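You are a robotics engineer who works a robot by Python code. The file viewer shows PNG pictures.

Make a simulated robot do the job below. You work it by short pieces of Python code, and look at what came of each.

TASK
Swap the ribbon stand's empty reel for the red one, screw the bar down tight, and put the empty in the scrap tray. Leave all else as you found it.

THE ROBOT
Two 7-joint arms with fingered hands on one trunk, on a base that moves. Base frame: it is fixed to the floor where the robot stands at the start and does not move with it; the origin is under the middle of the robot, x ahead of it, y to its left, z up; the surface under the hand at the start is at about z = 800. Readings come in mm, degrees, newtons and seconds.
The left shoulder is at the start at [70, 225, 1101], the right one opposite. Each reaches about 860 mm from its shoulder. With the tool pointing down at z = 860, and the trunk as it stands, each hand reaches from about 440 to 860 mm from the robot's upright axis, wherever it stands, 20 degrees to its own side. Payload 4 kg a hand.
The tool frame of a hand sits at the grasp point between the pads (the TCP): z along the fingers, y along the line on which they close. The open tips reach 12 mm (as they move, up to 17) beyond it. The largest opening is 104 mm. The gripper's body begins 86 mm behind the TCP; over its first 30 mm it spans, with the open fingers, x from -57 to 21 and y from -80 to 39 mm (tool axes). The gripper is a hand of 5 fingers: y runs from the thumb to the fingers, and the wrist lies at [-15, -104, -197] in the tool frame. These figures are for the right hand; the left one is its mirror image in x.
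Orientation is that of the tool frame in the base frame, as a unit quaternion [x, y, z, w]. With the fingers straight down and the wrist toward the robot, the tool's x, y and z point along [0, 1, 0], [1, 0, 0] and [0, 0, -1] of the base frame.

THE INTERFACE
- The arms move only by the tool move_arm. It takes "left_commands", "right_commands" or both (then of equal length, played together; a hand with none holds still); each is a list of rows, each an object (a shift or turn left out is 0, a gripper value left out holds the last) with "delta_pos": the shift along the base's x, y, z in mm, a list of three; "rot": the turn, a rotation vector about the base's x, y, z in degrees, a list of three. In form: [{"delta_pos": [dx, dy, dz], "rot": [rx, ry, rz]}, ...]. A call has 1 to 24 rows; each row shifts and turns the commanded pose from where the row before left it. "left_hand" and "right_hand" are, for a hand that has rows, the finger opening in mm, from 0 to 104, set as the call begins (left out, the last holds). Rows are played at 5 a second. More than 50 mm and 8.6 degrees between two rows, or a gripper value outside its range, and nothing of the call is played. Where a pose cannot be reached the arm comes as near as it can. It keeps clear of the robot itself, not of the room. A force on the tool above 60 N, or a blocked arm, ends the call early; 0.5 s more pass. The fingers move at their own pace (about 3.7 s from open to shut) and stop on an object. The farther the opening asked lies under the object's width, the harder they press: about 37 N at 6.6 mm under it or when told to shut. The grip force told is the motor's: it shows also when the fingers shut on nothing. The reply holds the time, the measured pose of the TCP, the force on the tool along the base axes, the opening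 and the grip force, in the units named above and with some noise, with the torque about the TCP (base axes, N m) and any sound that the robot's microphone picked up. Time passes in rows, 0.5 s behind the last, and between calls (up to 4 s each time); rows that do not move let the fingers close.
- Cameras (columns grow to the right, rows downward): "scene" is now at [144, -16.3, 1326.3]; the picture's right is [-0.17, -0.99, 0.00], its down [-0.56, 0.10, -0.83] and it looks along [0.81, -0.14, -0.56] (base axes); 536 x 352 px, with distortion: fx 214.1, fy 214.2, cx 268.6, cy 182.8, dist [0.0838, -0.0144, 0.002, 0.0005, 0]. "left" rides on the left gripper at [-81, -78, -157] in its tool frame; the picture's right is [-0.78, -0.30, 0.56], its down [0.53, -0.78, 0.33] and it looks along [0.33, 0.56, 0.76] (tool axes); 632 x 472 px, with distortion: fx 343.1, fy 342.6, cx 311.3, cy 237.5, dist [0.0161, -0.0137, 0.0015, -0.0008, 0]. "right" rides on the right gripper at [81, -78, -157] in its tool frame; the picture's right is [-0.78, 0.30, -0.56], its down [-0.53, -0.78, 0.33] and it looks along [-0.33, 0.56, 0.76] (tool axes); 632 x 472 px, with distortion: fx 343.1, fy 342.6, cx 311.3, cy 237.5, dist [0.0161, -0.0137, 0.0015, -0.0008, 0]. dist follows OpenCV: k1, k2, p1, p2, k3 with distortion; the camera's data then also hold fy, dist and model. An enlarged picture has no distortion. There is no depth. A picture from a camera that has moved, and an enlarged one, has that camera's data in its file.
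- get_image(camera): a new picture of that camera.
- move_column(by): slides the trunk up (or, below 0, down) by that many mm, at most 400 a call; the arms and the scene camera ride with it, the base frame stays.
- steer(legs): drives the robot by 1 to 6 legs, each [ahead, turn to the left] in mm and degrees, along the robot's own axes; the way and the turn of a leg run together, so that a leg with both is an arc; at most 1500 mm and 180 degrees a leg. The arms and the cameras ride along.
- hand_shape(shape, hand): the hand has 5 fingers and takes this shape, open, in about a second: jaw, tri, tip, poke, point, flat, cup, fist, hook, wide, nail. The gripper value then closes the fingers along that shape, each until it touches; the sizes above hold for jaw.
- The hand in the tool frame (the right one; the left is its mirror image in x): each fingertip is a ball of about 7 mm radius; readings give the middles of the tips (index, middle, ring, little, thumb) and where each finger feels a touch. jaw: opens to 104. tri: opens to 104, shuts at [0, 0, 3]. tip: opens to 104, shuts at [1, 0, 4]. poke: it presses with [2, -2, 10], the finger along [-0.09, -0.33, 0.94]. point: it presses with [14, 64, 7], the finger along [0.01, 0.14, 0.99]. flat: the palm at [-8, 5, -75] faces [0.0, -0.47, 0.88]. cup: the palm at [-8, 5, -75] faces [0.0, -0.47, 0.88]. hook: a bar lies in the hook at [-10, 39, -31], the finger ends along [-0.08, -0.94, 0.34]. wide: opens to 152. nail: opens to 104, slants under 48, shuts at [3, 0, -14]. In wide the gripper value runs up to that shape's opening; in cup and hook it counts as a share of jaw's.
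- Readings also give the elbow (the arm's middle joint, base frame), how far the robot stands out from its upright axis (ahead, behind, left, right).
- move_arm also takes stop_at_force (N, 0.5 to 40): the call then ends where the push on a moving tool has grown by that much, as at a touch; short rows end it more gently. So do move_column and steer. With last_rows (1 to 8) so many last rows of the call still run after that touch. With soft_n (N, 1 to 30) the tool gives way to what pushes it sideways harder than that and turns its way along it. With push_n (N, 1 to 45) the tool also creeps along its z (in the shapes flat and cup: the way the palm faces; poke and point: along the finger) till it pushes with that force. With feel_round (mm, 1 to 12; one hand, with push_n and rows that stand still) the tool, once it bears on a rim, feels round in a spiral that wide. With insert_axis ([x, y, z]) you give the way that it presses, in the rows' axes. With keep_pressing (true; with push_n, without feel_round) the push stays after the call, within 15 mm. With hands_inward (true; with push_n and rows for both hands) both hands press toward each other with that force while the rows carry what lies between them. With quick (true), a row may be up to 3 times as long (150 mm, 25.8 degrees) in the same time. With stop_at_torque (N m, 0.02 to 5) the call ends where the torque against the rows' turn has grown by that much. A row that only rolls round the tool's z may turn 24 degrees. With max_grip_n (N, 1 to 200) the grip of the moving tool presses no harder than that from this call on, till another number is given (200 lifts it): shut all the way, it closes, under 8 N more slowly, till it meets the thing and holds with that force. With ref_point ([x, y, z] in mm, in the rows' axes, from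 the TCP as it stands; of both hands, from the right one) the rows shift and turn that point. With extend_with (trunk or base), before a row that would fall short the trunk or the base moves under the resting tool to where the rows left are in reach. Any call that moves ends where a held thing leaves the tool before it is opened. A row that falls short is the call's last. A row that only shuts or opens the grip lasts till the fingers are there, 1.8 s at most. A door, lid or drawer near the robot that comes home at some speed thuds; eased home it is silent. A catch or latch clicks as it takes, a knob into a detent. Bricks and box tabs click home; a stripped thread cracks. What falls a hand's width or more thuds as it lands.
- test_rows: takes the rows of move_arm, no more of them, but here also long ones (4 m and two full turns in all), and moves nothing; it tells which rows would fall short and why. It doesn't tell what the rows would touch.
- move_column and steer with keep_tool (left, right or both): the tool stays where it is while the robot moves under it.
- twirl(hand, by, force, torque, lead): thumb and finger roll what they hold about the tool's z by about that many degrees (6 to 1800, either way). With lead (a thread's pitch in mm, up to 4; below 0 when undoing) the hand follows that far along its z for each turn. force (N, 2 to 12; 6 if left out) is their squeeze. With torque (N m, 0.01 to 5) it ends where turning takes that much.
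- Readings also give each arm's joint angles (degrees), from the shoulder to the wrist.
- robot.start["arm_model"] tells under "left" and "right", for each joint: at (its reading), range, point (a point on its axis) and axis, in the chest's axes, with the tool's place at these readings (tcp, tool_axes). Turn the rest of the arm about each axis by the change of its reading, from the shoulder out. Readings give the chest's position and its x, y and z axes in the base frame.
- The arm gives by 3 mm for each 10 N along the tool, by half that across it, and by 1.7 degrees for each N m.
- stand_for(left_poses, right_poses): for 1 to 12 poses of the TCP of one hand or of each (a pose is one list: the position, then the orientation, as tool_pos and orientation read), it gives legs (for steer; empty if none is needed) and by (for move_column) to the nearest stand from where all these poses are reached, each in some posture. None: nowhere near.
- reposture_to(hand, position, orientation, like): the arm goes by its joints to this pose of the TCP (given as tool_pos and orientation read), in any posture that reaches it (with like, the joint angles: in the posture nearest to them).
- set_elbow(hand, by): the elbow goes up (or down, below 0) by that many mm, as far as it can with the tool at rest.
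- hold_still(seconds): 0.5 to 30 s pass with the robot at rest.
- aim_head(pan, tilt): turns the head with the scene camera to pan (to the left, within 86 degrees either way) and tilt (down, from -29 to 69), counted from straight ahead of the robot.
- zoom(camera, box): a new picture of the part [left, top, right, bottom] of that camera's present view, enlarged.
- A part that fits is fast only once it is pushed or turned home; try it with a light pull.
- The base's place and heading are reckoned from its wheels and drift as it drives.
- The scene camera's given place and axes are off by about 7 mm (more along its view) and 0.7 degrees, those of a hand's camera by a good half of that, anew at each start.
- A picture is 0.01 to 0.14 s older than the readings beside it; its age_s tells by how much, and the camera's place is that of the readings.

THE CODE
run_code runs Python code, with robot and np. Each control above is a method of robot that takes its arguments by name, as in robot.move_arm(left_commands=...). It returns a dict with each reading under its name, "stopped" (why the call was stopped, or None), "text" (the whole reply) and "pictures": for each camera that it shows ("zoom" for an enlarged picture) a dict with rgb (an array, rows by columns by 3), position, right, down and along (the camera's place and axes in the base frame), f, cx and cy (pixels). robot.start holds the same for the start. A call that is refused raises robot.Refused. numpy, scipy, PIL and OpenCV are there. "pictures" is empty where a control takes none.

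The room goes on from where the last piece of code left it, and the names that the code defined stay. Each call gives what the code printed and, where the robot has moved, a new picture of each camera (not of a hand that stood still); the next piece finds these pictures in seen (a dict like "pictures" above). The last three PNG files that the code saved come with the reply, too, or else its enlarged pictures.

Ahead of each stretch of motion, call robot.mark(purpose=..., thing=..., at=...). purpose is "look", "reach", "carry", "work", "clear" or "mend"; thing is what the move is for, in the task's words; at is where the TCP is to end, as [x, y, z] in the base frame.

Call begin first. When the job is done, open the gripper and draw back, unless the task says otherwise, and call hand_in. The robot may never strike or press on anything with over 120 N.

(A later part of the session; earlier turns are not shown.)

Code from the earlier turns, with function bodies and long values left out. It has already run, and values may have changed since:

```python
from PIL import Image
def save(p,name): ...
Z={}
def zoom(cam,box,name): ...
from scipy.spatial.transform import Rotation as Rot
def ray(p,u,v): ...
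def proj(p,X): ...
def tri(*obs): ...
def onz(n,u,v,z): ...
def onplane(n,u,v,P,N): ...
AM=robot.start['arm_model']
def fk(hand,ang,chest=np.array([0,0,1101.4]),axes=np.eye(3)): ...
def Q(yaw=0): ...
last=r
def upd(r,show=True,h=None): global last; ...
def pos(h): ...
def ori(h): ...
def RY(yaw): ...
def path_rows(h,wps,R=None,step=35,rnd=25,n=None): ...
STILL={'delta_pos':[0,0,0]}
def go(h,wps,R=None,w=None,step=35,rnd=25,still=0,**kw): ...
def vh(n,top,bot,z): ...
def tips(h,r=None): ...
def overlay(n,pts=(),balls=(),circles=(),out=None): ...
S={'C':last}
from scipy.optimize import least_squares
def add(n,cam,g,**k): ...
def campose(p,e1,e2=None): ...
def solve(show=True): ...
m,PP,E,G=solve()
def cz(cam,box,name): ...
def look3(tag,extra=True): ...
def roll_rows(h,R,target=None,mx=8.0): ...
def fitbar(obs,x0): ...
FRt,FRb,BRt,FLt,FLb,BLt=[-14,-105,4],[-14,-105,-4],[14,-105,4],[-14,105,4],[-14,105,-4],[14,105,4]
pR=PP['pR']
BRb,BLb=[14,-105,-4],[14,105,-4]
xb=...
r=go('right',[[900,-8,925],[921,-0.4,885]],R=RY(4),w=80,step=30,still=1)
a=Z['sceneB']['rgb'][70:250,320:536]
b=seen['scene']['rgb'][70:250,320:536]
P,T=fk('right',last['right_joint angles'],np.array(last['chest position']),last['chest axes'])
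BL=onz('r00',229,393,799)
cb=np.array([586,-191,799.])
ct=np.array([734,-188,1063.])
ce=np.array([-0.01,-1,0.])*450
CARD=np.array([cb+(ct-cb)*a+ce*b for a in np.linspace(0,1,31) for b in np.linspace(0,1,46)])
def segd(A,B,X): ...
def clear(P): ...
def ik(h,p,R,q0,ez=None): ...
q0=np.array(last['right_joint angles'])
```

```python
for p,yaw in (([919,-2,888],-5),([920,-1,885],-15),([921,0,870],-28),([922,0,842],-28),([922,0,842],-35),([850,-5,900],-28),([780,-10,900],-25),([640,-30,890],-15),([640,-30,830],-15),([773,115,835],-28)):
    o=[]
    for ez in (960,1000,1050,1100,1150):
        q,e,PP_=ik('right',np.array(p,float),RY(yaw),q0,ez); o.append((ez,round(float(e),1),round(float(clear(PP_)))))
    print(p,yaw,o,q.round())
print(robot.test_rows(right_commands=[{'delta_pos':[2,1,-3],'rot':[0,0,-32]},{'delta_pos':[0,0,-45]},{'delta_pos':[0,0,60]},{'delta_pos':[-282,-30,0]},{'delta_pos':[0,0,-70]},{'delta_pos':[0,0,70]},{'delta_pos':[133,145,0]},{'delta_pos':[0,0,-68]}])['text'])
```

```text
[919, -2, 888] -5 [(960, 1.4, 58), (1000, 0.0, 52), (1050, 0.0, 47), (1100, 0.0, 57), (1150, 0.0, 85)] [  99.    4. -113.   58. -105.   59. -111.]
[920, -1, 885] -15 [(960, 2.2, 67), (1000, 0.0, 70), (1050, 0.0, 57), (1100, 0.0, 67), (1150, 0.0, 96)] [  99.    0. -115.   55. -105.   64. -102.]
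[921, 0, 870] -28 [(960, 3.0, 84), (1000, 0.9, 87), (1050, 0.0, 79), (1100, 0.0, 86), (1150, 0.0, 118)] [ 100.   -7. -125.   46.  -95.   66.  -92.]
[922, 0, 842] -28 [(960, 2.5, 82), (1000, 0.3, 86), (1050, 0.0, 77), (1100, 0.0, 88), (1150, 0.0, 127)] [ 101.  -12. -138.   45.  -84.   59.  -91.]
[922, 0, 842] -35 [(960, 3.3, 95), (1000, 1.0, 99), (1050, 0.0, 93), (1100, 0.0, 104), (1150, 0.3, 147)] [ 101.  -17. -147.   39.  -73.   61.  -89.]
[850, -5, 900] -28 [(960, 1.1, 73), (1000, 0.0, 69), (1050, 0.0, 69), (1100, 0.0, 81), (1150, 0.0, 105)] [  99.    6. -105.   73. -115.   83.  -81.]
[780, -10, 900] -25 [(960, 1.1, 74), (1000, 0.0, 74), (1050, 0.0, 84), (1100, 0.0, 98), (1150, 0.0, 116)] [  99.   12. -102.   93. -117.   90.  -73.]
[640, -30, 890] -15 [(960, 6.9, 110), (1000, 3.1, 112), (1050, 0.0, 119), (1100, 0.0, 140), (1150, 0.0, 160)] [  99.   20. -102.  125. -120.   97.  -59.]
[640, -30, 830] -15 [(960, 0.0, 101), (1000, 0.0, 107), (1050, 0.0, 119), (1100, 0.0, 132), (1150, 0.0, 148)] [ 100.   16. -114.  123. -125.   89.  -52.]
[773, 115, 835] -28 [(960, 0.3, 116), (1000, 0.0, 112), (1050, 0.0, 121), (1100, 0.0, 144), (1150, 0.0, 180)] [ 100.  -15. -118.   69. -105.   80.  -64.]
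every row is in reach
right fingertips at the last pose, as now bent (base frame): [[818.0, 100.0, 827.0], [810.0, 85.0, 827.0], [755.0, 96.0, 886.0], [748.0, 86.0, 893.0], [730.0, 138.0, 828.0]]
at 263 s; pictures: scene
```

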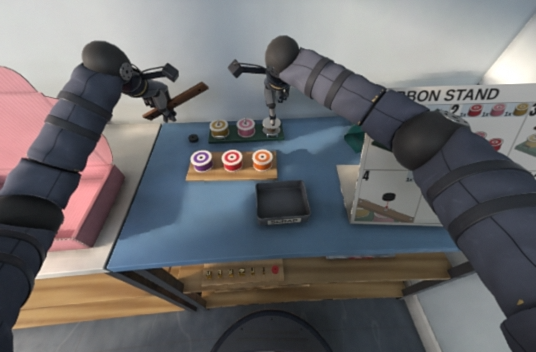

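```python
xb=fitbar([('sQ',FRt,217,82),('sQ',BRb,236,104),('sQ',FLt,24,194),('sQ',BLb,53,211),('sQ',[0,0,-4],127,155),('sQ',[0,-85,-4],208,110),('sQ',[0,85,-4],54,196),('lQ',[0,0,-4],167,357),('lQ',[0,-85,-4],386,57)],xb)
Rb=Rot.from_euler('yxz',xb[3:],degrees=True); end=xb[:3]+Rb.apply(BRb); print(end)
assert end[1]>160
rows=[{'delta_pos':[0.3,0.2,0],'rot':[0,0,-5]},{'delta_pos':[0.5,0.3,-2],'rot':[0,0,-8]},{'delta_pos':[0.5,0.3,-5],'rot':[0,0,-8]},{'delta_pos':[0.5,0.2,-9],'rot':[0,0,-6]},{'delta_pos':[0,0,-11],'rot':[0,0,-3]},{'delta_pos':[0,0,-11]},{'delta_pos':[0,0,-7]},{'delta_pos':[0,0,-2]},STILL]
r=upd(robot.move_arm(right_commands=rows),h='right'); S['R']=r
def armclear():
    P,T=fk('right',last['right_joint angles'],np.array(last['chest position']),last['chest axes']); return clear(P)
print('card clearance',armclear())
cz('right',[190,190,430,420],'rR'); cz('left',[330,0,632,330],'lR'); cz('scene',[235,90,305,150],'sR')
T=tips('right'); print(T)
for n in ('rR','lR','sR'): overlay(n,pts=[PP[k] for k in ('pL','pC','pR')],balls=T[[0,1,4]],circles=[([pR[0],pR[1],843.5],29.5)])
```

```text
bar centre [885.7  268.75 939.19] roll,pitch,yaw [ 56.   -25.56   5.72] rms 1.032071369173875
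[900.23 169.   972.  ]
right pos [921.4   0.  839.8] rot [ -0.33   0.16 -25.83] F [0.2 1.2 0.2] M [-0.03, -0.03, -0.01] w 80.6 g 0.0 elbow [ 602.8 -187.2 1054.3]
  t 265.3 stopped: None ['left_touch: [[-8.1, 8.2, -27.1], -, [25.1, -7.6, -45.8], -, [0.9, -4.9, -32.4]]', "right joints allow a turn about the tool's z of: [20.0, -60.0]"]
card clearance 72.59751106259462
[[967.81 -14.05 835.68]
 [960.3  -28.64 835.78]
 [904.38 -19.05 894.56]
 [898.29 -30.27 902.24]
 [878.1   20.49 836.47]]
at 265 s; pictures: scene, right, rR.png, lR.png, sR.png
```

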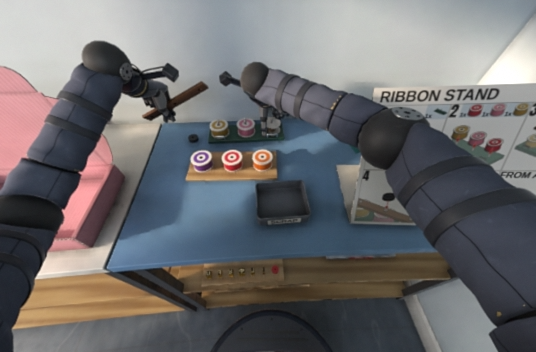

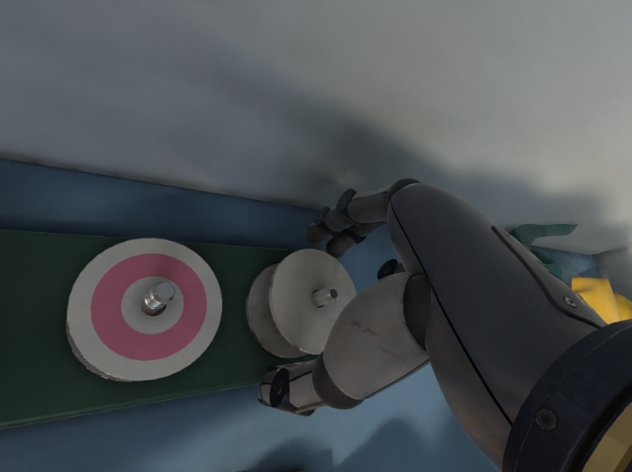

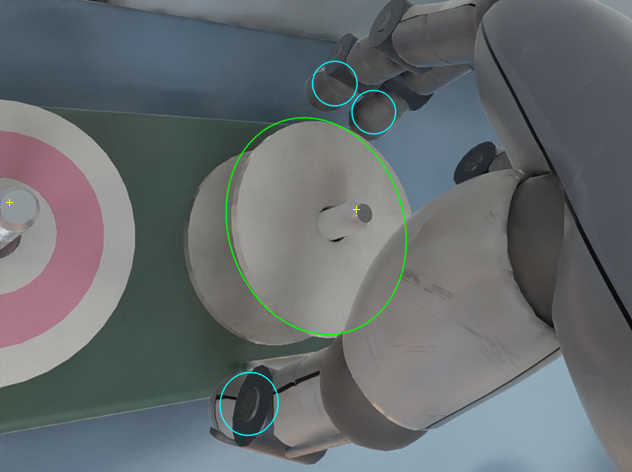

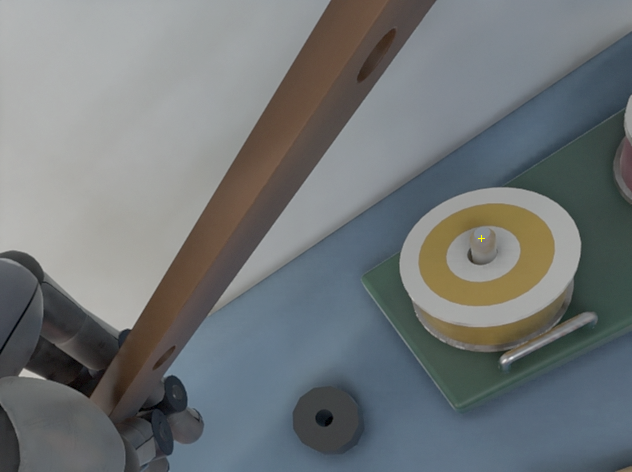

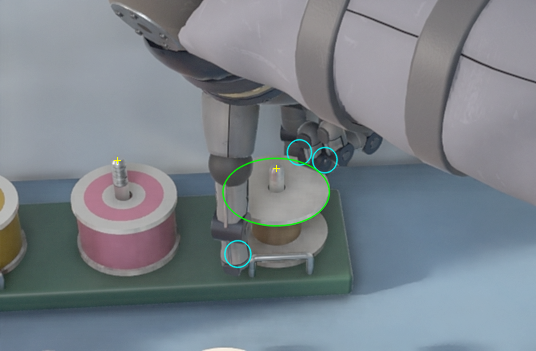

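```python
r=upd(robot.move_arm(right_commands=[STILL,STILL],right_hand=46,max_grip_n=7),h='right'); S['S']=r; print(r['right_fingertips'])
def lookR(tag,sbox=[235,90,305,150],circ=None):
    cz('right',[190,190,430,420],'r'+tag); cz('scene',sbox,'s'+tag)
    T=tips('right'); print(T[[0,1,4]],'card',armclear())
    for n in ('r','s'): overlay(n+tag,pts=[PP[k] for k in ('pC','pR')],balls=T[[0,1,4]],circles=circ or [])
lookR('S',circ=[([pR[0],pR[1],843.5],29.5)])
```

```text
right pos [920.2   1.8 838.9] rot [ -0.33   0.16 -25.83] F [-3.4  1.5  0.4] M [0.06, 0.05, -0.04] w 48.1 g 0.0 elbow [ 605.6 -188.5 1055. ]
  t 267.2 stopped: None ['left_mean force: [-0.04, 0.16, -0.32]', 'left_touch: [[-7.4, 8.3, -27.5], -, [25.6, -6.7, -45.6], -, [1.3, -4.6, -32.3]]', 'right_mean force: [-1.31, 0.64, -0.3]', 'right_touch: [-, -, -, -, [-6.0, -35.9, 10.3]]', "right joints allow a turn about the tool's z of: [20.0, -60.0]"]
[[9.4, 30.3, 4.2], [-8.4, 29.6, 4.0], [-24.9, -7.1, -54.6], [-35.7, -8.0, -62.6], [-0.3, -34.3, 2.1]]
[[951.55  -2.96 834.6 ]
 [943.17 -18.68 834.91]
 [889.19  16.47 836.85]] card 73.12065295715604
at 267 s; pictures: scene, right, rS.png, sS.png
```

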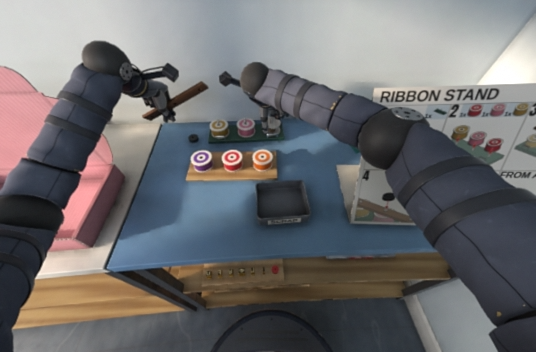

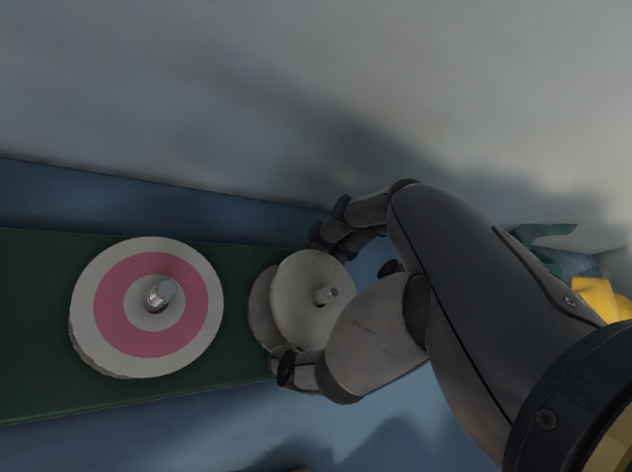

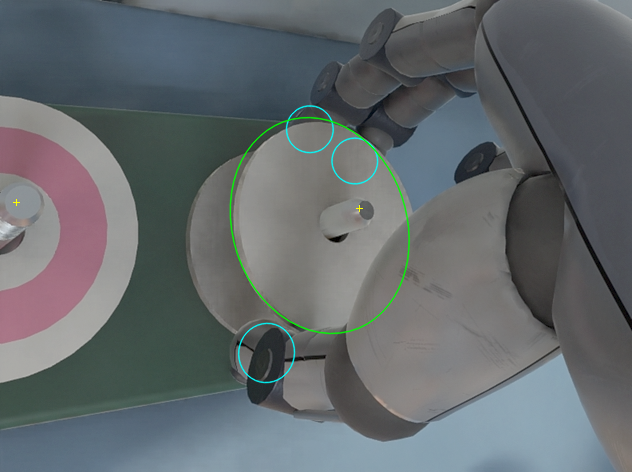

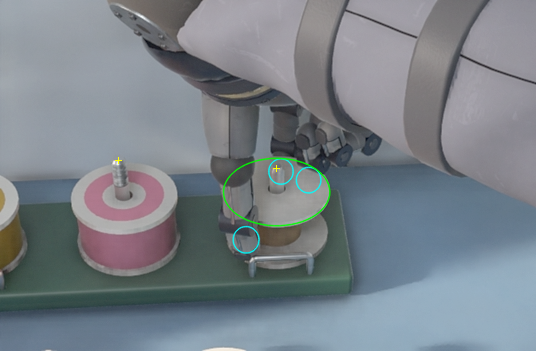

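```python
robot.mark(purpose='carry',thing='empty reel',at=[637,-30,835])
r=upd(robot.move_arm(right_commands=[{'delta_pos':[0,0,2]},{'delta_pos':[0,0,3]}]),h='right')
r=upd(robot.move_arm(right_commands=[{'delta_pos':[0,0,2]}]*5,right_hand=40,stop_at_force=8),h='right'); S['T']=r; print(r['right_fingertips'])
lookR('T')
```

```text
right pos [920.1   1.3 844.2] rot [ -0.41   0.08 -25.73] F [-1.2  1.3 -1.3] M [0.0, -0.02, -0.02] w 44.9 g 0.0 elbow [ 603.8 -188.2 1056.6]
  t 268.1 stopped: None ['left_touch: [[-7.6, 7.4, -28.2], -, [26.0, -6.9, -45.8], -, [1.1, -5.1, -32.1]]', 'right_touch: [[7.4, 29.1, -4.8], -, -, -, [-0.9, -25.5, -5.2]]', "right joints allow a turn about the tool's z of: [20.0, -60.0]"]
right pos [920.7   1.3 854. ] rot [ -0.41  -0.08 -25.73] F [-0.5  1.1  0.4] M [0.0, -0.01, -0.02] w 36.3 g 1.7 elbow [ 602.4 -185.1 1063.1]
  t 269.6 stopped: None ['left_touch: [[-8.1, 8.8, -28.3], -, [25.7, -7.5, -46.0], -, [1.6, -4.6, -31.9]]', 'right_touch: [[6.7, 28.8, -10.5], -, -, -, [-1.1, -25.1, -13.9]]', "right joints allow a turn about the tool's z of: [20.0, -60.0]"]
[[9.6, 27.4, 4.0], [-7.8, 25.9, 3.7], [-24.5, -6.2, -62.1], [-37.3, -6.8, -68.8], [-0.2, -25.5, 2.7]]
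[[949.55  -1.98 850.02]
 [940.64 -17.   850.43]
 [897.64  12.17 851.23]] card 75.33865761928017
at 270 s; pictures: scene, right, rT.png, sT.png
```

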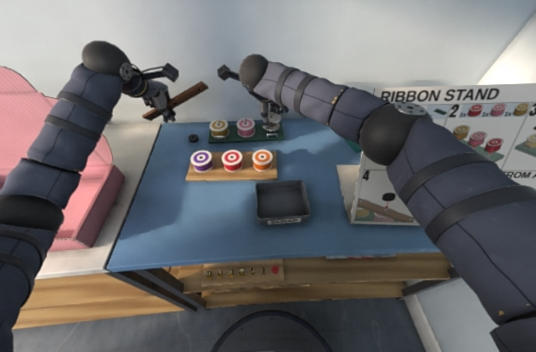

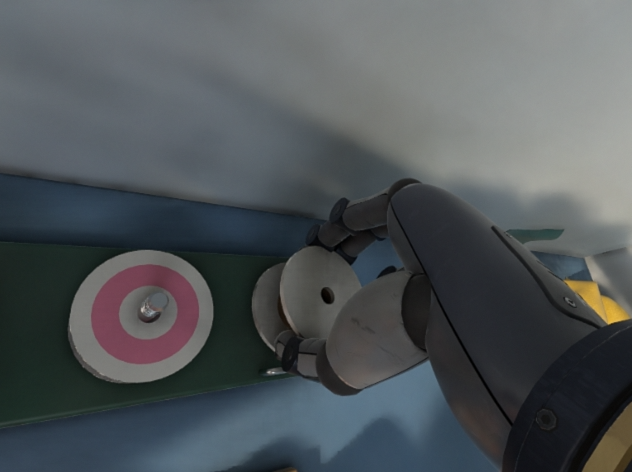

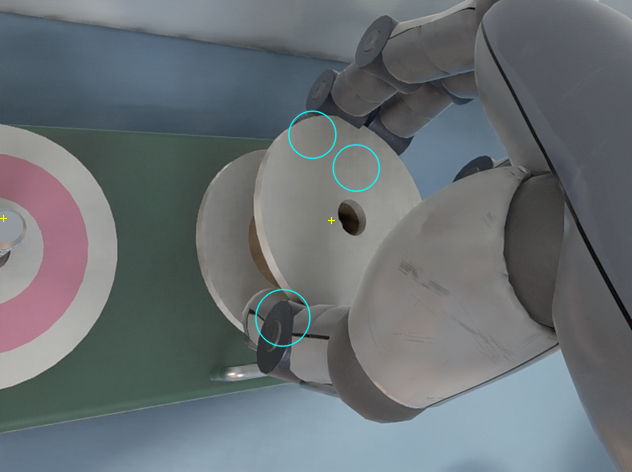

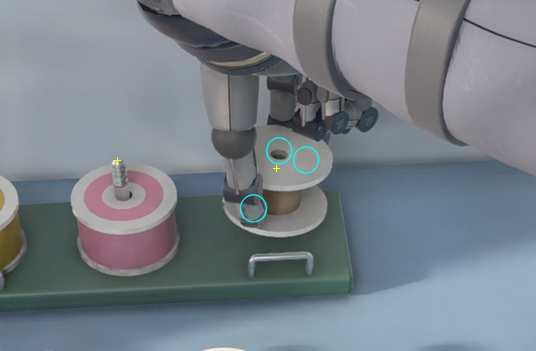

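```python
Z['sB2c']=campose(Z['sB2'],E['scene']); TC=np.array([onz('sB2c',*uv,836) for uv in [(281,219),(415,208),(439,306),(287,319)]]); print(TC,TC.mean(0))
r=upd(robot.move_arm(right_commands=[{'delta_pos':[0,0,5]}]*7,stop_at_force=8),h='right')
assert r['stopped'] is None
tc=TC.mean(0)
r=go('right',[[920,1,897],[780,0,897],[tc[0],tc[1],880],[tc[0],tc[1],845]],R=RY(-15),step=28,rnd=35); S['U']=r
lookR('U',sbox=[240,130,350,235])
```

```text
[[679.6   43.91 836.  ]
 [692.34 -82.71 836.  ]
 [587.57 -93.33 836.  ]
 [575.47  34.67 836.  ]] [633.75 -24.37 836.  ]
right pos [922.7  -1.7 888.8] rot [ -0.41   0.08 -25.73] F [ 0.5  0.1 -0.2] M [-0.01, 0.04, 0.03] w 38.3 g 0.9 elbow [ 606.4 -191.4 1078.2]
  t 271.5 stopped: None ['left_touch: [[-7.7, 7.9, -28.2], -, [26.0, -6.8, -46.0], -, [0.9, -5.8, -32.2]]', 'right_touch: [[7.1, 29.4, -9.7], -, -, -, [-0.9, -24.6, -14.1]]', "right joints allow a turn about the tool's z of: [20.0, -60.0]"]
right pos [633.9 -21.2 845.4] rot [  0.57  -0.24 -15.53] F [ 0.1 -0.1 -1.1] M [0.02, -0.02, -0.01] w 38.3 g 1.2 elbow [ 600.5 -302.9 1115.7]
  t 274.6 stopped: None ['left_touch: [[-9.0, 7.7, -28.1], -, -, -, [0.8, -5.1, -31.7]]', 'right_touch: [[6.0, 29.3, -10.4], -, -, -, [-0.8, -24.4, -14.5]]', "right joints allow a turn about the tool's z of: [260.0, -80.0]"]
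[[662.89 -19.25 841.58]
 [656.78 -36.02 841.49]
 [608.43 -14.29 841.82]] card 139.90112078002286
at 275 s; pictures: scene, right, rU.png, sU.png
```

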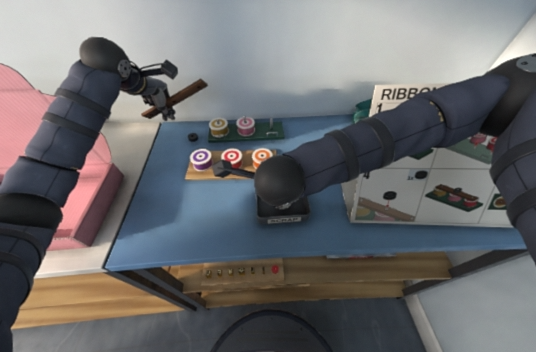

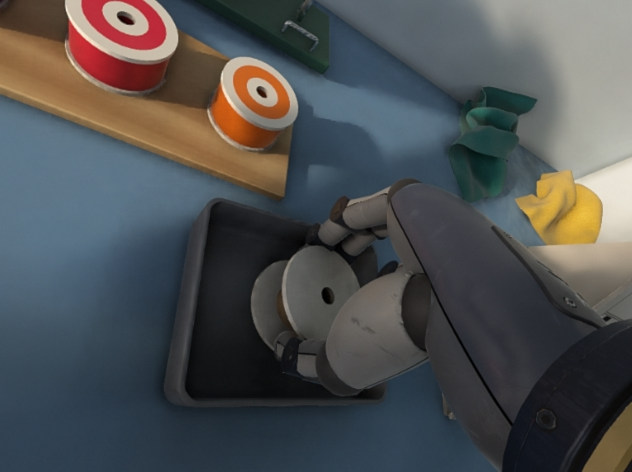

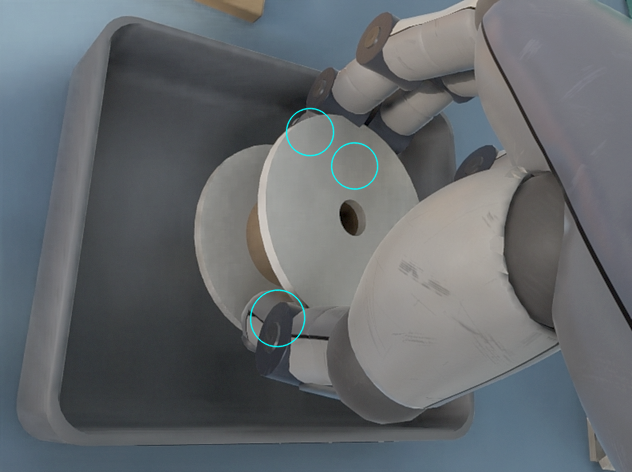

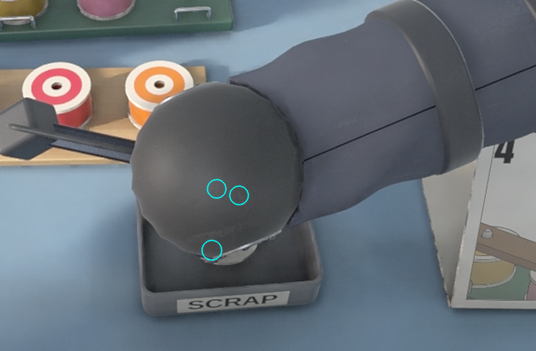

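```python
print([onz('rU',*uv,836) for uv in [(115,16),(60,425),(470,432)]])
Z['rU0']=campose(seen['right'],E['right']); print('red',onz('rU0',126,18,837.3),'org',onz('rU0',262,91,837.3))
r=go('right',[[633,-24,829]],R=RY(-35),step=8,stop_at_force=4)
robot.mark(purpose='clear',thing='empty reel',at=[633,-24,880])
r=upd(robot.move_arm(right_commands=[STILL],right_hand=65),h='right'); S['V']=r; print(r['right_fingertips'])
lookR('V',sbox=[135,70,345,235])
```

```text
[array([680.56,  42.4 , 836.  ]), array([579.14,  33.32, 836.  ]), array([586.99, -87.24, 836.  ])]
red [775.17 114.92 837.3 ] org [776.85  26.75 837.3 ]
right pos [631.3 -24.8 828.4] rot [ -0.08   0.25 -34.82] F [-0.6  0.8 -0.4] M [0.02, 0.0, 0.01] w 38.3 g 0.7 elbow [ 605.1 -270.4 1111.3]
  t 275.8 stopped: None ['left_touch: [[-8.1, 7.7, -27.8], -, -, -, [1.5, -5.4, -32.2]]', 'right_touch: [[6.8, 28.4, -10.0], -, -, -, [-1.3, -24.5, -14.5]]', "right joints allow a turn about the tool's z of: [240.0, -100.0]"]
right pos [631.4 -24.8 828.8] rot [ -0.16   0.   -34.87] F [-0.4 -0.3 -0.2] M [0.05, 0.04, 0.0] w 64.6 g 0.0 elbow [ 605.2 -270.9 1109.6]
  t 277.1 stopped: None ['left_mean force: [0.18, -0.27, -0.26]', 'left_touch: [[-9.1, 8.7, -28.8], -, -, -, [1.1, -4.0, -32.2]]', 'right_mean force: [-0.07, -0.19, 0.06]', "right joints allow a turn about the tool's z of: [240.0, -100.0]"]
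[[9.1, 40.6, 4.1], [-8.3, 40.5, 3.8], [-25.4, -7.2, -56.1], [-36.7, -7.9, -61.5], [-0.1, -41.0, 2.9]]
[[669.91 -40.56 824.71]
 [659.88 -54.78 825.06]
 [597.7   -1.45 825.87]] card 129.63029864444536
at 277 s; pictures: scene, right, rV.png, sV.png
```

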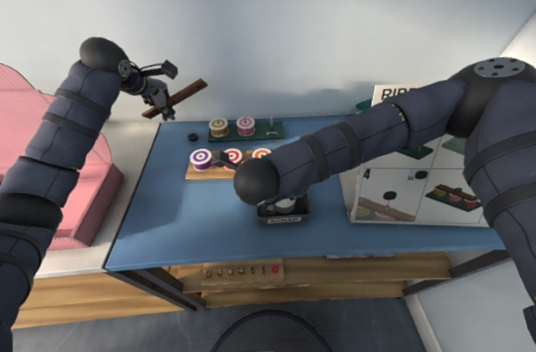

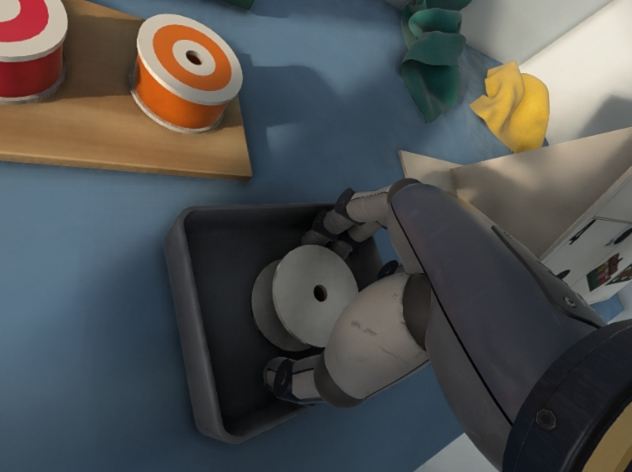

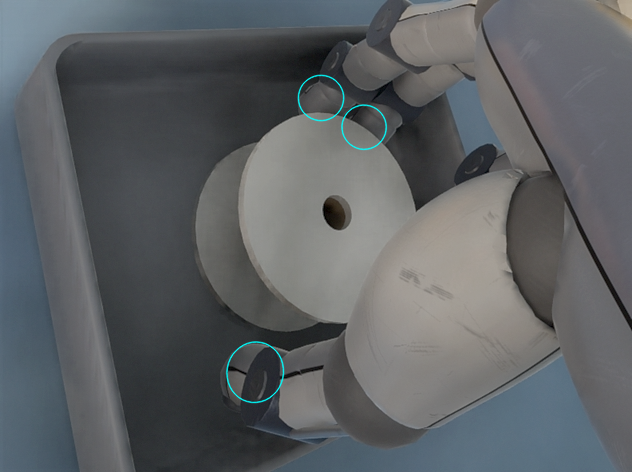

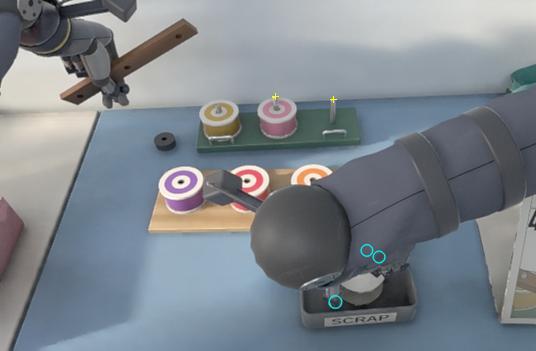

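```python
r=upd(robot.move_arm(right_commands=[{'delta_pos':[1.2,-0.8,4]},{'delta_pos':[0,0,12]},{'delta_pos':[0,0,18]}]),h='right')
robot.mark(purpose='reach',thing='red reel',at=[774,115,832])
r=go('right',[[660,5,885],[773.5,115,885],[773.5,115,833]],R=RY(4),w=80,step=26,rnd=25,still=1); S['W']=r
lookR('W',sbox=[135,70,345,235],circ=[(PP['red'],29.5)])
```

```text
right pos [633.7 -25.3 862. ] rot [ -0.16   0.   -34.87] F [ 0.2  0.4 -0.5] M [0.02, -0.01, -0.01] w 65.3 g 0.1 elbow [ 602.6 -271.3 1147.2]
  t 278.1 stopped: None ['left_touch: [[-8.4, 7.4, -28.3], -, -, -, [0.8, -3.5, -32.4]]', "right joints allow a turn about the tool's z of: [240.0, -100.0]"]
right pos [772.2 116.9 833.8] rot [-0.16  0.32  4.13] F [-0.4  0.3 -0.2] M [-0.01, -0.02, 0.03] w 80.0 g 0.1 elbow [ 609.2 -201.6 1106. ]
  t 280.9 stopped: None ['left_touch: [[-8.9, 7.9, -28.5], -, -, -, [0.4, -4.4, -32.0]]', "right joints allow a turn about the tool's z of: [60.0, -50.0]"]
[[818.58 129.67 829.6 ]
 [819.35 111.97 829.25]
 [724.23 113.02 830.18]] card 120.47794155960857
at 281 s; pictures: scene, right, rW.png, sW.png
```

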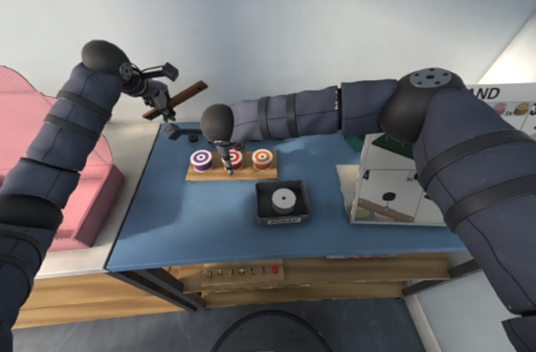

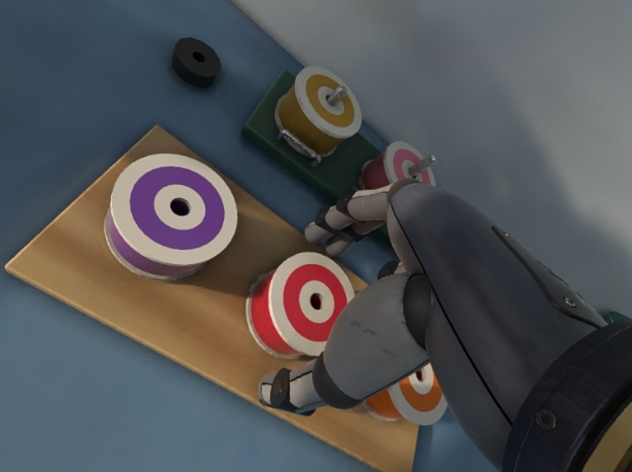

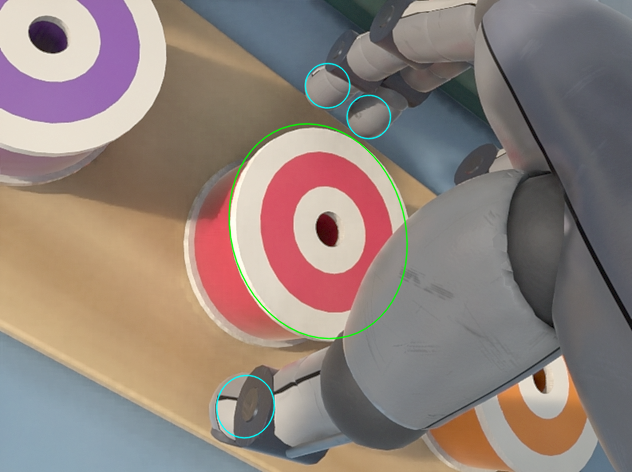

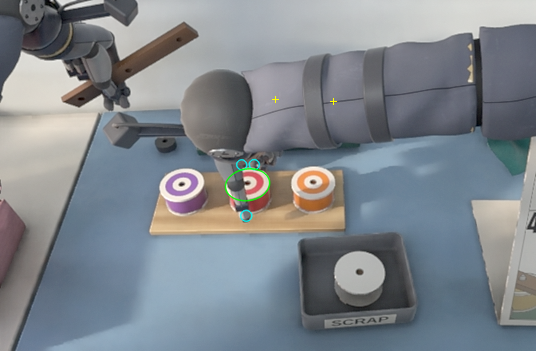

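```python
Z['rW0']=campose(seen['right'],E['right']); print('purple',onz('rW',48,35,837.3),'nut',onz('rW0',197,56,809))
r=upd(robot.move_arm(right_commands=[{'delta_pos':[1.2,-2.0,-2.5]}]+[STILL]*8,right_hand=40,max_grip_n=7),h='right'); S['X']=r; print(r['right_fingertips'])
lookR('X',sbox=[195,125,275,185],circ=[(PP['red'],29.5)])
```

```text
purple [771.69 202.59 837.3 ] nut [891.72 259.5  809.  ]
right pos [773.8 115.6 832.1] rot [-0.24  0.24  4.13] F [ 0.3 -0.6 -0.8] M [0.0, 0.03, -0.02] w 50.6 g 7.3 elbow [ 611.1 -202.8 1102.6]
  t 283.0 stopped: None ['left_mean force: [0.07, 0.05, -0.35]', 'left_touch: [[-8.3, 8.3, -28.0], -, -, -, [0.8, -4.0, -31.5]]', 'right_mean force: [-0.05, 0.23, 0.09]', 'right_touch: [[8.1, 25.3, 3.9], [-7.3, 27.5, 3.4], -, -, [1.3, -29.3, 3.0]]', "right joints allow a turn about the tool's z of: [60.0, -50.0]"]
[[8.8, 31.0, 4.5], [-9.1, 31.7, 3.1], [-25.4, -5.9, -65.2], [-37.0, -5.7, -70.2], [0.0, -34.8, 3.0]]
[[804.07 126.59 827.43]
 [806.06 108.8  828.9 ]
 [739.08 113.08 829.25]] card 118.77892776099307
at 283 s; pictures: scene, right, rX.png, sX.png
```

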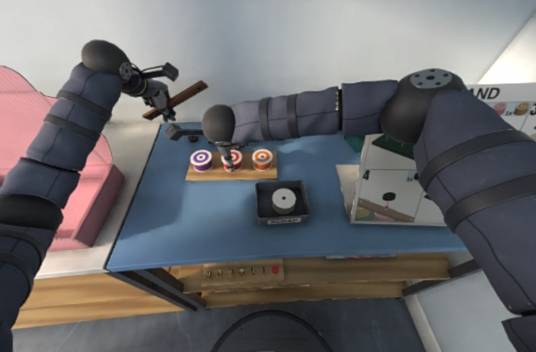

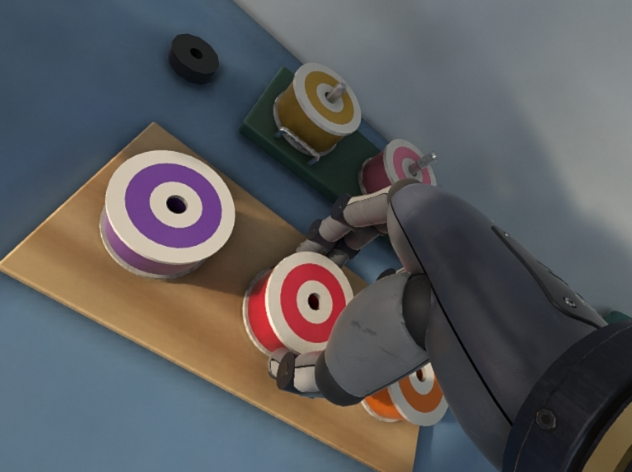

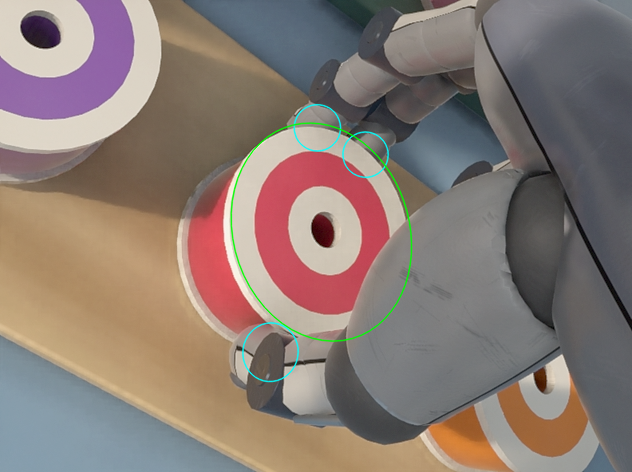

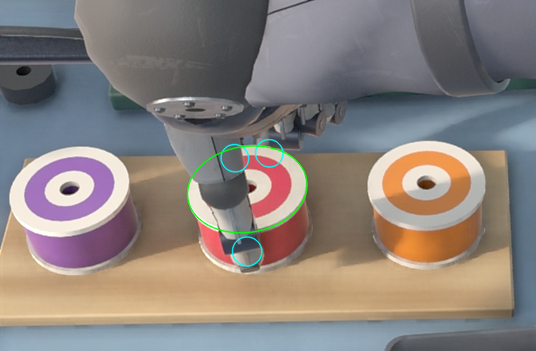

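```python
def with_rot(rows,h,R,a=0.0,b=1.0):
    rv=(R*ori(h).inv()).as_rotvec(degrees=True); L=np.r_[0,np.cumsum([np.linalg.norm(x['delta_pos']) for x in rows])]; s=np.clip((L/L[-1]-a)/(b-a),0,1)
    return [dict(x,rot=[float(v) for v in rv*(s[i+1]-s[i])]) for i,x in enumerate(rows)]
robot.mark(purpose='carry',thing='red reel',at=[922,0,843])
rows=with_rot(path_rows('right',[[773.8,115.6,892],[792,22,900],[922.5,-0.5,899]],step=22,rnd=25),'right',RY(-27),0.15,0.58)
print(max(np.linalg.norm(x['rot']) for x in rows),len(rows))
r=upd(robot.move_arm(right_commands=rows+[STILL]),h='right'); S['Y']=r
lookR('Y',sbox=[240,85,305,145])
```

```text
5.604854210156334 14
right pos [922.5  -5.3 897.8] rot [ -0.16   0.   -26.97] F [0.1 0.1 0.2] M [-0.02, -0.02, 0.03] w 50.6 g 7.2 elbow [ 606.3 -191.5 1116.5]
  t 286.4 stopped: None ['left_touch: [[-9.3, 8.6, -28.0], -, -, -, [0.9, -4.0, -31.9]]', 'right_touch: [[7.7, 25.9, 3.5], [-7.2, 26.5, 3.6], -, -, [0.5, -30.3, 2.9]]', "right joints allow a turn about the tool's z of: [20.0, -60.0]"]
[[954.12 -11.53 893.3 ]
 [946.62 -27.8  894.75]
 [891.48  10.48 894.78]] card 87.6622334498302
at 286 s; pictures: scene, right, rY.png, sY.png
```

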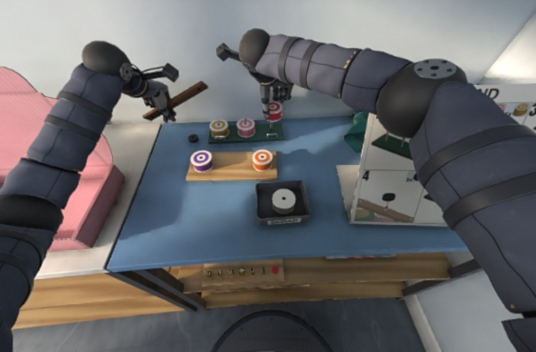

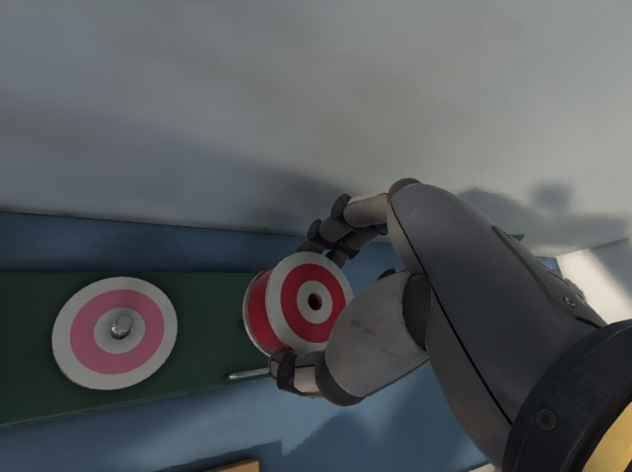

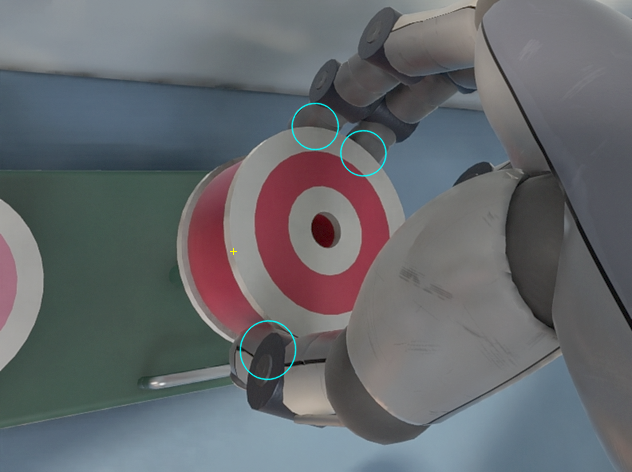

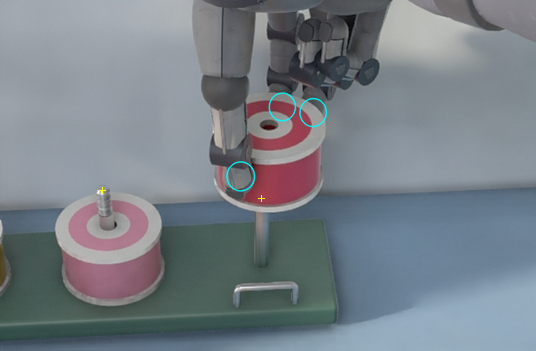

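```python
cz('right',[70,280,175,370],'rY2'); overlay('rY2',pts=[PP['pC']])
cz('left',[520,40,632,200],'lY'); overlay('lY',pts=[PP['pC'],PP['pL']])
post=onz('rR',364,213,858.5); print('post (rR)',post,onz('rR',333,223,843.5),'pC',onz('rR',20,207,868.4))
print('post (rQ)',onz('rQ',264,240,858.5),'pC',onz('rQ',18,79,868.4))
top=onz('rY',326,230,pos('right')[2]+5.2); print('reel top',top, 'tri',tri(('rY',326,230),('sY',269,125)))
print('scene: reel',onz('sY',269,125,top[2]),'post foot',onz('sY',262,263,812),'pC',onz('sY',103,193,868.4),'empty on post',onz('sR',277,188,843.5),'pC then',onz('sR',119,163,868.4))
Z['rY0']=campose(seen['right'],E['right']); print('pC now',onz('rY0',125,323,868.4))
```

```text
post (rR) [921.22  -2.85 858.5 ] [921.61  -3.66 843.5 ] pC [915.39  82.92 868.4 ]
post (rQ) [922.38  -2.2  858.5 ] pC [916.53  83.77 868.4 ]
reel top [920.54  -5.21 903.  ] tri (array([920.26,  -4.18, 904.63]), [0.1, 0.1])
scene: reel [922.84  -4.29 903.  ] post foot [924.45  -1.07 812.  ] pC [913.56  84.15 868.4 ] empty on post [924.62  -1.06 843.5 ] pC then [913.88  83.73 868.4 ]
pC now [915.07  83.86 868.4 ]
at 286 s; pictures: rY2.png, lY.png
```

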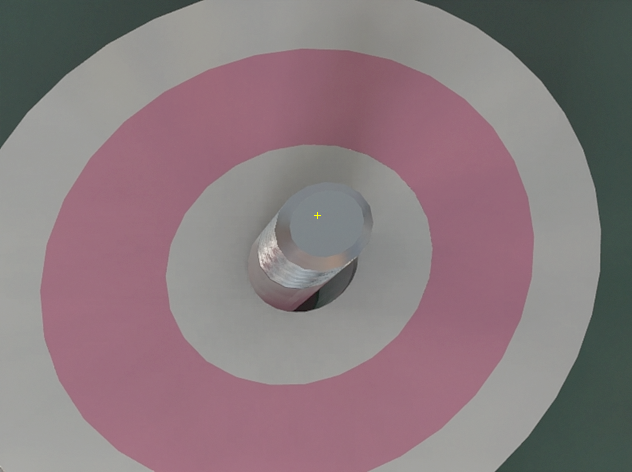

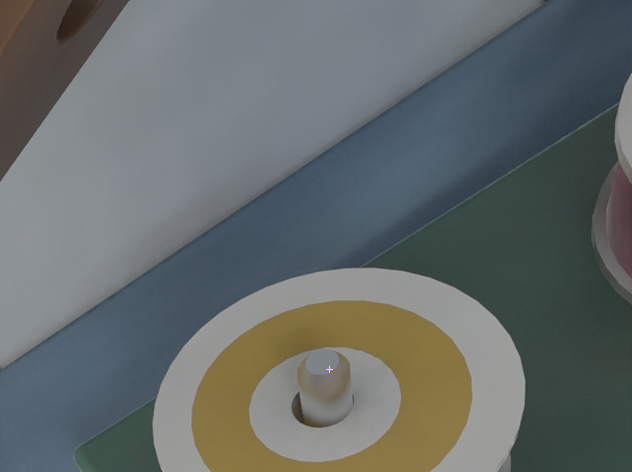

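```python
rows=[{'delta_pos':[0.7,2.2,-3]},{'delta_pos':[0.3,1.0,-5]}]+[{'delta_pos':[0,0,-3]}]*5+[{'delta_pos':[0,0,-4]}]*8
r=upd(robot.move_arm(right_commands=rows,stop_at_force=4),h='right'); S['Z']=r
lookR('Z',sbox=[240,90,305,150])
```

```text
right pos [923.5  -1.  843.3] rot [ -0.08  -0.08 -26.97] F [ 0.4  0.1 -0.4] M [0.02, 0.03, 0.0] w 50.3 g 6.9 elbow [ 606.6 -186.9 1079.6]
  t 289.8 stopped: None ['left_touch: [[-8.5, 8.2, -28.2], -, -, -, [1.6, -3.9, -31.9]]', 'right_touch: [[8.7, 25.5, 3.6], [-6.5, 26.9, 4.2], -, -, [0.8, -30.3, 3.3]]', "right joints allow a turn about the tool's z of: [20.0, -60.0]"]
[[955.12  -7.23 838.84]
 [947.63 -23.49 840.26]
 [892.7   12.99 840.84]] card 76.53966440209004
at 290 s; pictures: scene, right, rZ.png, sZ.png
```

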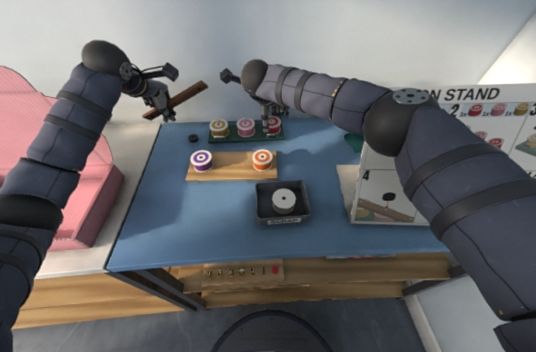

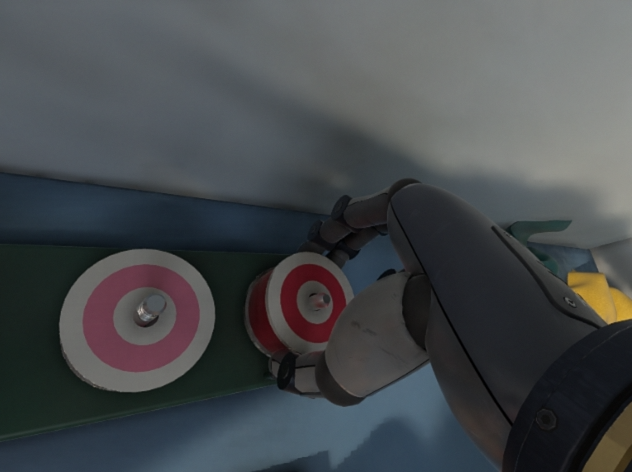

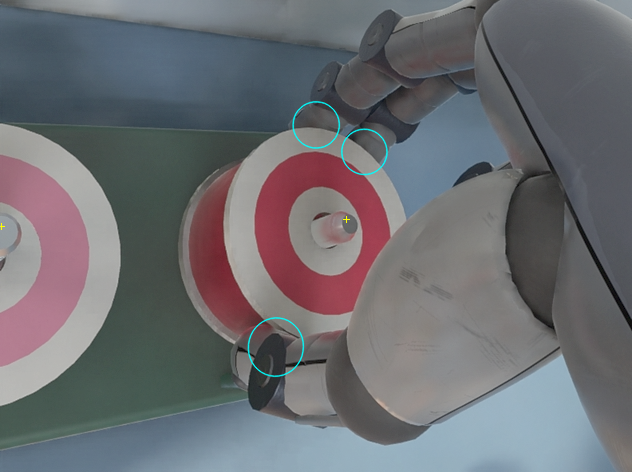

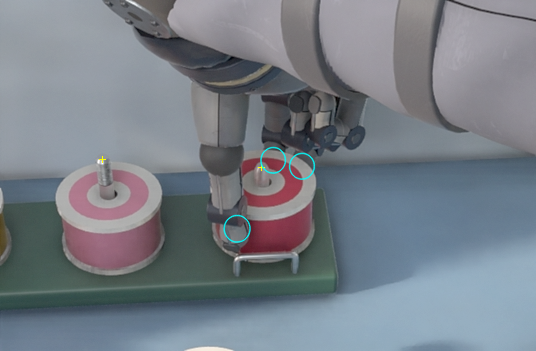

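```python
q0=np.array(last['right_joint angles']); worst=999
for p,yaw in (([920,-1,900],-27),([850,-10,930],-27),([790,-30,955],-20),([740,-55,975],-5),([700,-75,985],10)):
    o=[]
    for ez in (1000,1050,1100,1150):
        q,e,PP_=ik('right',np.array(p,float),RY(yaw),q0,ez); o.append(round(float(clear(PP_))))
    print(p,o); worst=min(worst,min(o))
assert worst>58
r=upd(robot.move_arm(right_commands=[{'delta_pos':[0,0,-2.5]}]),h='right')
robot.mark(purpose='clear',thing='red reel',at=[700,-75,985])
rows=with_rot(path_rows('right',[[923,-1,900],[820,-15,945],[700,-75,985]],step=28,rnd=25),'right',RY(10),0.55,1.0)
print(max(np.linalg.norm(x['rot']) for x in rows))
r=upd(robot.move_arm(right_commands=[STILL]+rows,right_hand=76),h='right'); S['a']=r; print(armclear())
cz('scene',[135,75,220,131],'sa'); overlay('sa')
cz('left',[170,0,560,390],'la'); overlay('la')
cz('right',[0,0,340,260],'ra'); overlay('ra',pts=[PP[k] for k in ('pL','pC','pR','org')])
```

```text
[920, -1, 900] [86, 79, 83, 113]
[850, -10, 930] [74, 71, 84, 109]
[790, -30, 955] [79, 90, 105, 125]
[740, -55, 975] [102, 117, 132, 132]
[700, -75, 985] [110, 110, 110, 110]
right pos [924.1  -0.9 840.7] rot [ -0.08  -0.08 -26.97] F [0.2 0.8 0.9] M [0.01, 0.06, 0.0] w 50.3 g 7.3 elbow [ 608.3 -185.  1081.6]
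  t 290.4 stopped: None ['left_touch: [[-9.9, 8.0, -28.2], -, -, -, [0.6, -3.5, -31.9]]', 'right_touch: [[7.5, 25.7, 4.2], [-6.5, 26.5, 3.8], -, -, [-0.4, -30.0, 3.4]]', "right joints allow a turn about the tool's z of: [20.0, -60.0]"]
7.492190524045562
right pos [698.3 -74.1 985.6] rot [0.08 0.08 9.82] F [-0.6  0.7  0.2] M [0.02, 0.02, 0.01] w 75.7 g 0.0 elbow [ 546.6 -413.8 1152.5]
  t 294.3 stopped: None ['left_touch: [[-9.0, 7.9, -27.2], -, -, -, [1.0, -3.7, -32.6]]', "right joints allow a turn about the tool's z of: [310.0, -50.0]"]
110.46044021791361
at 294 s; pictures: scene, right, sa.png, la.png, ra.png
```

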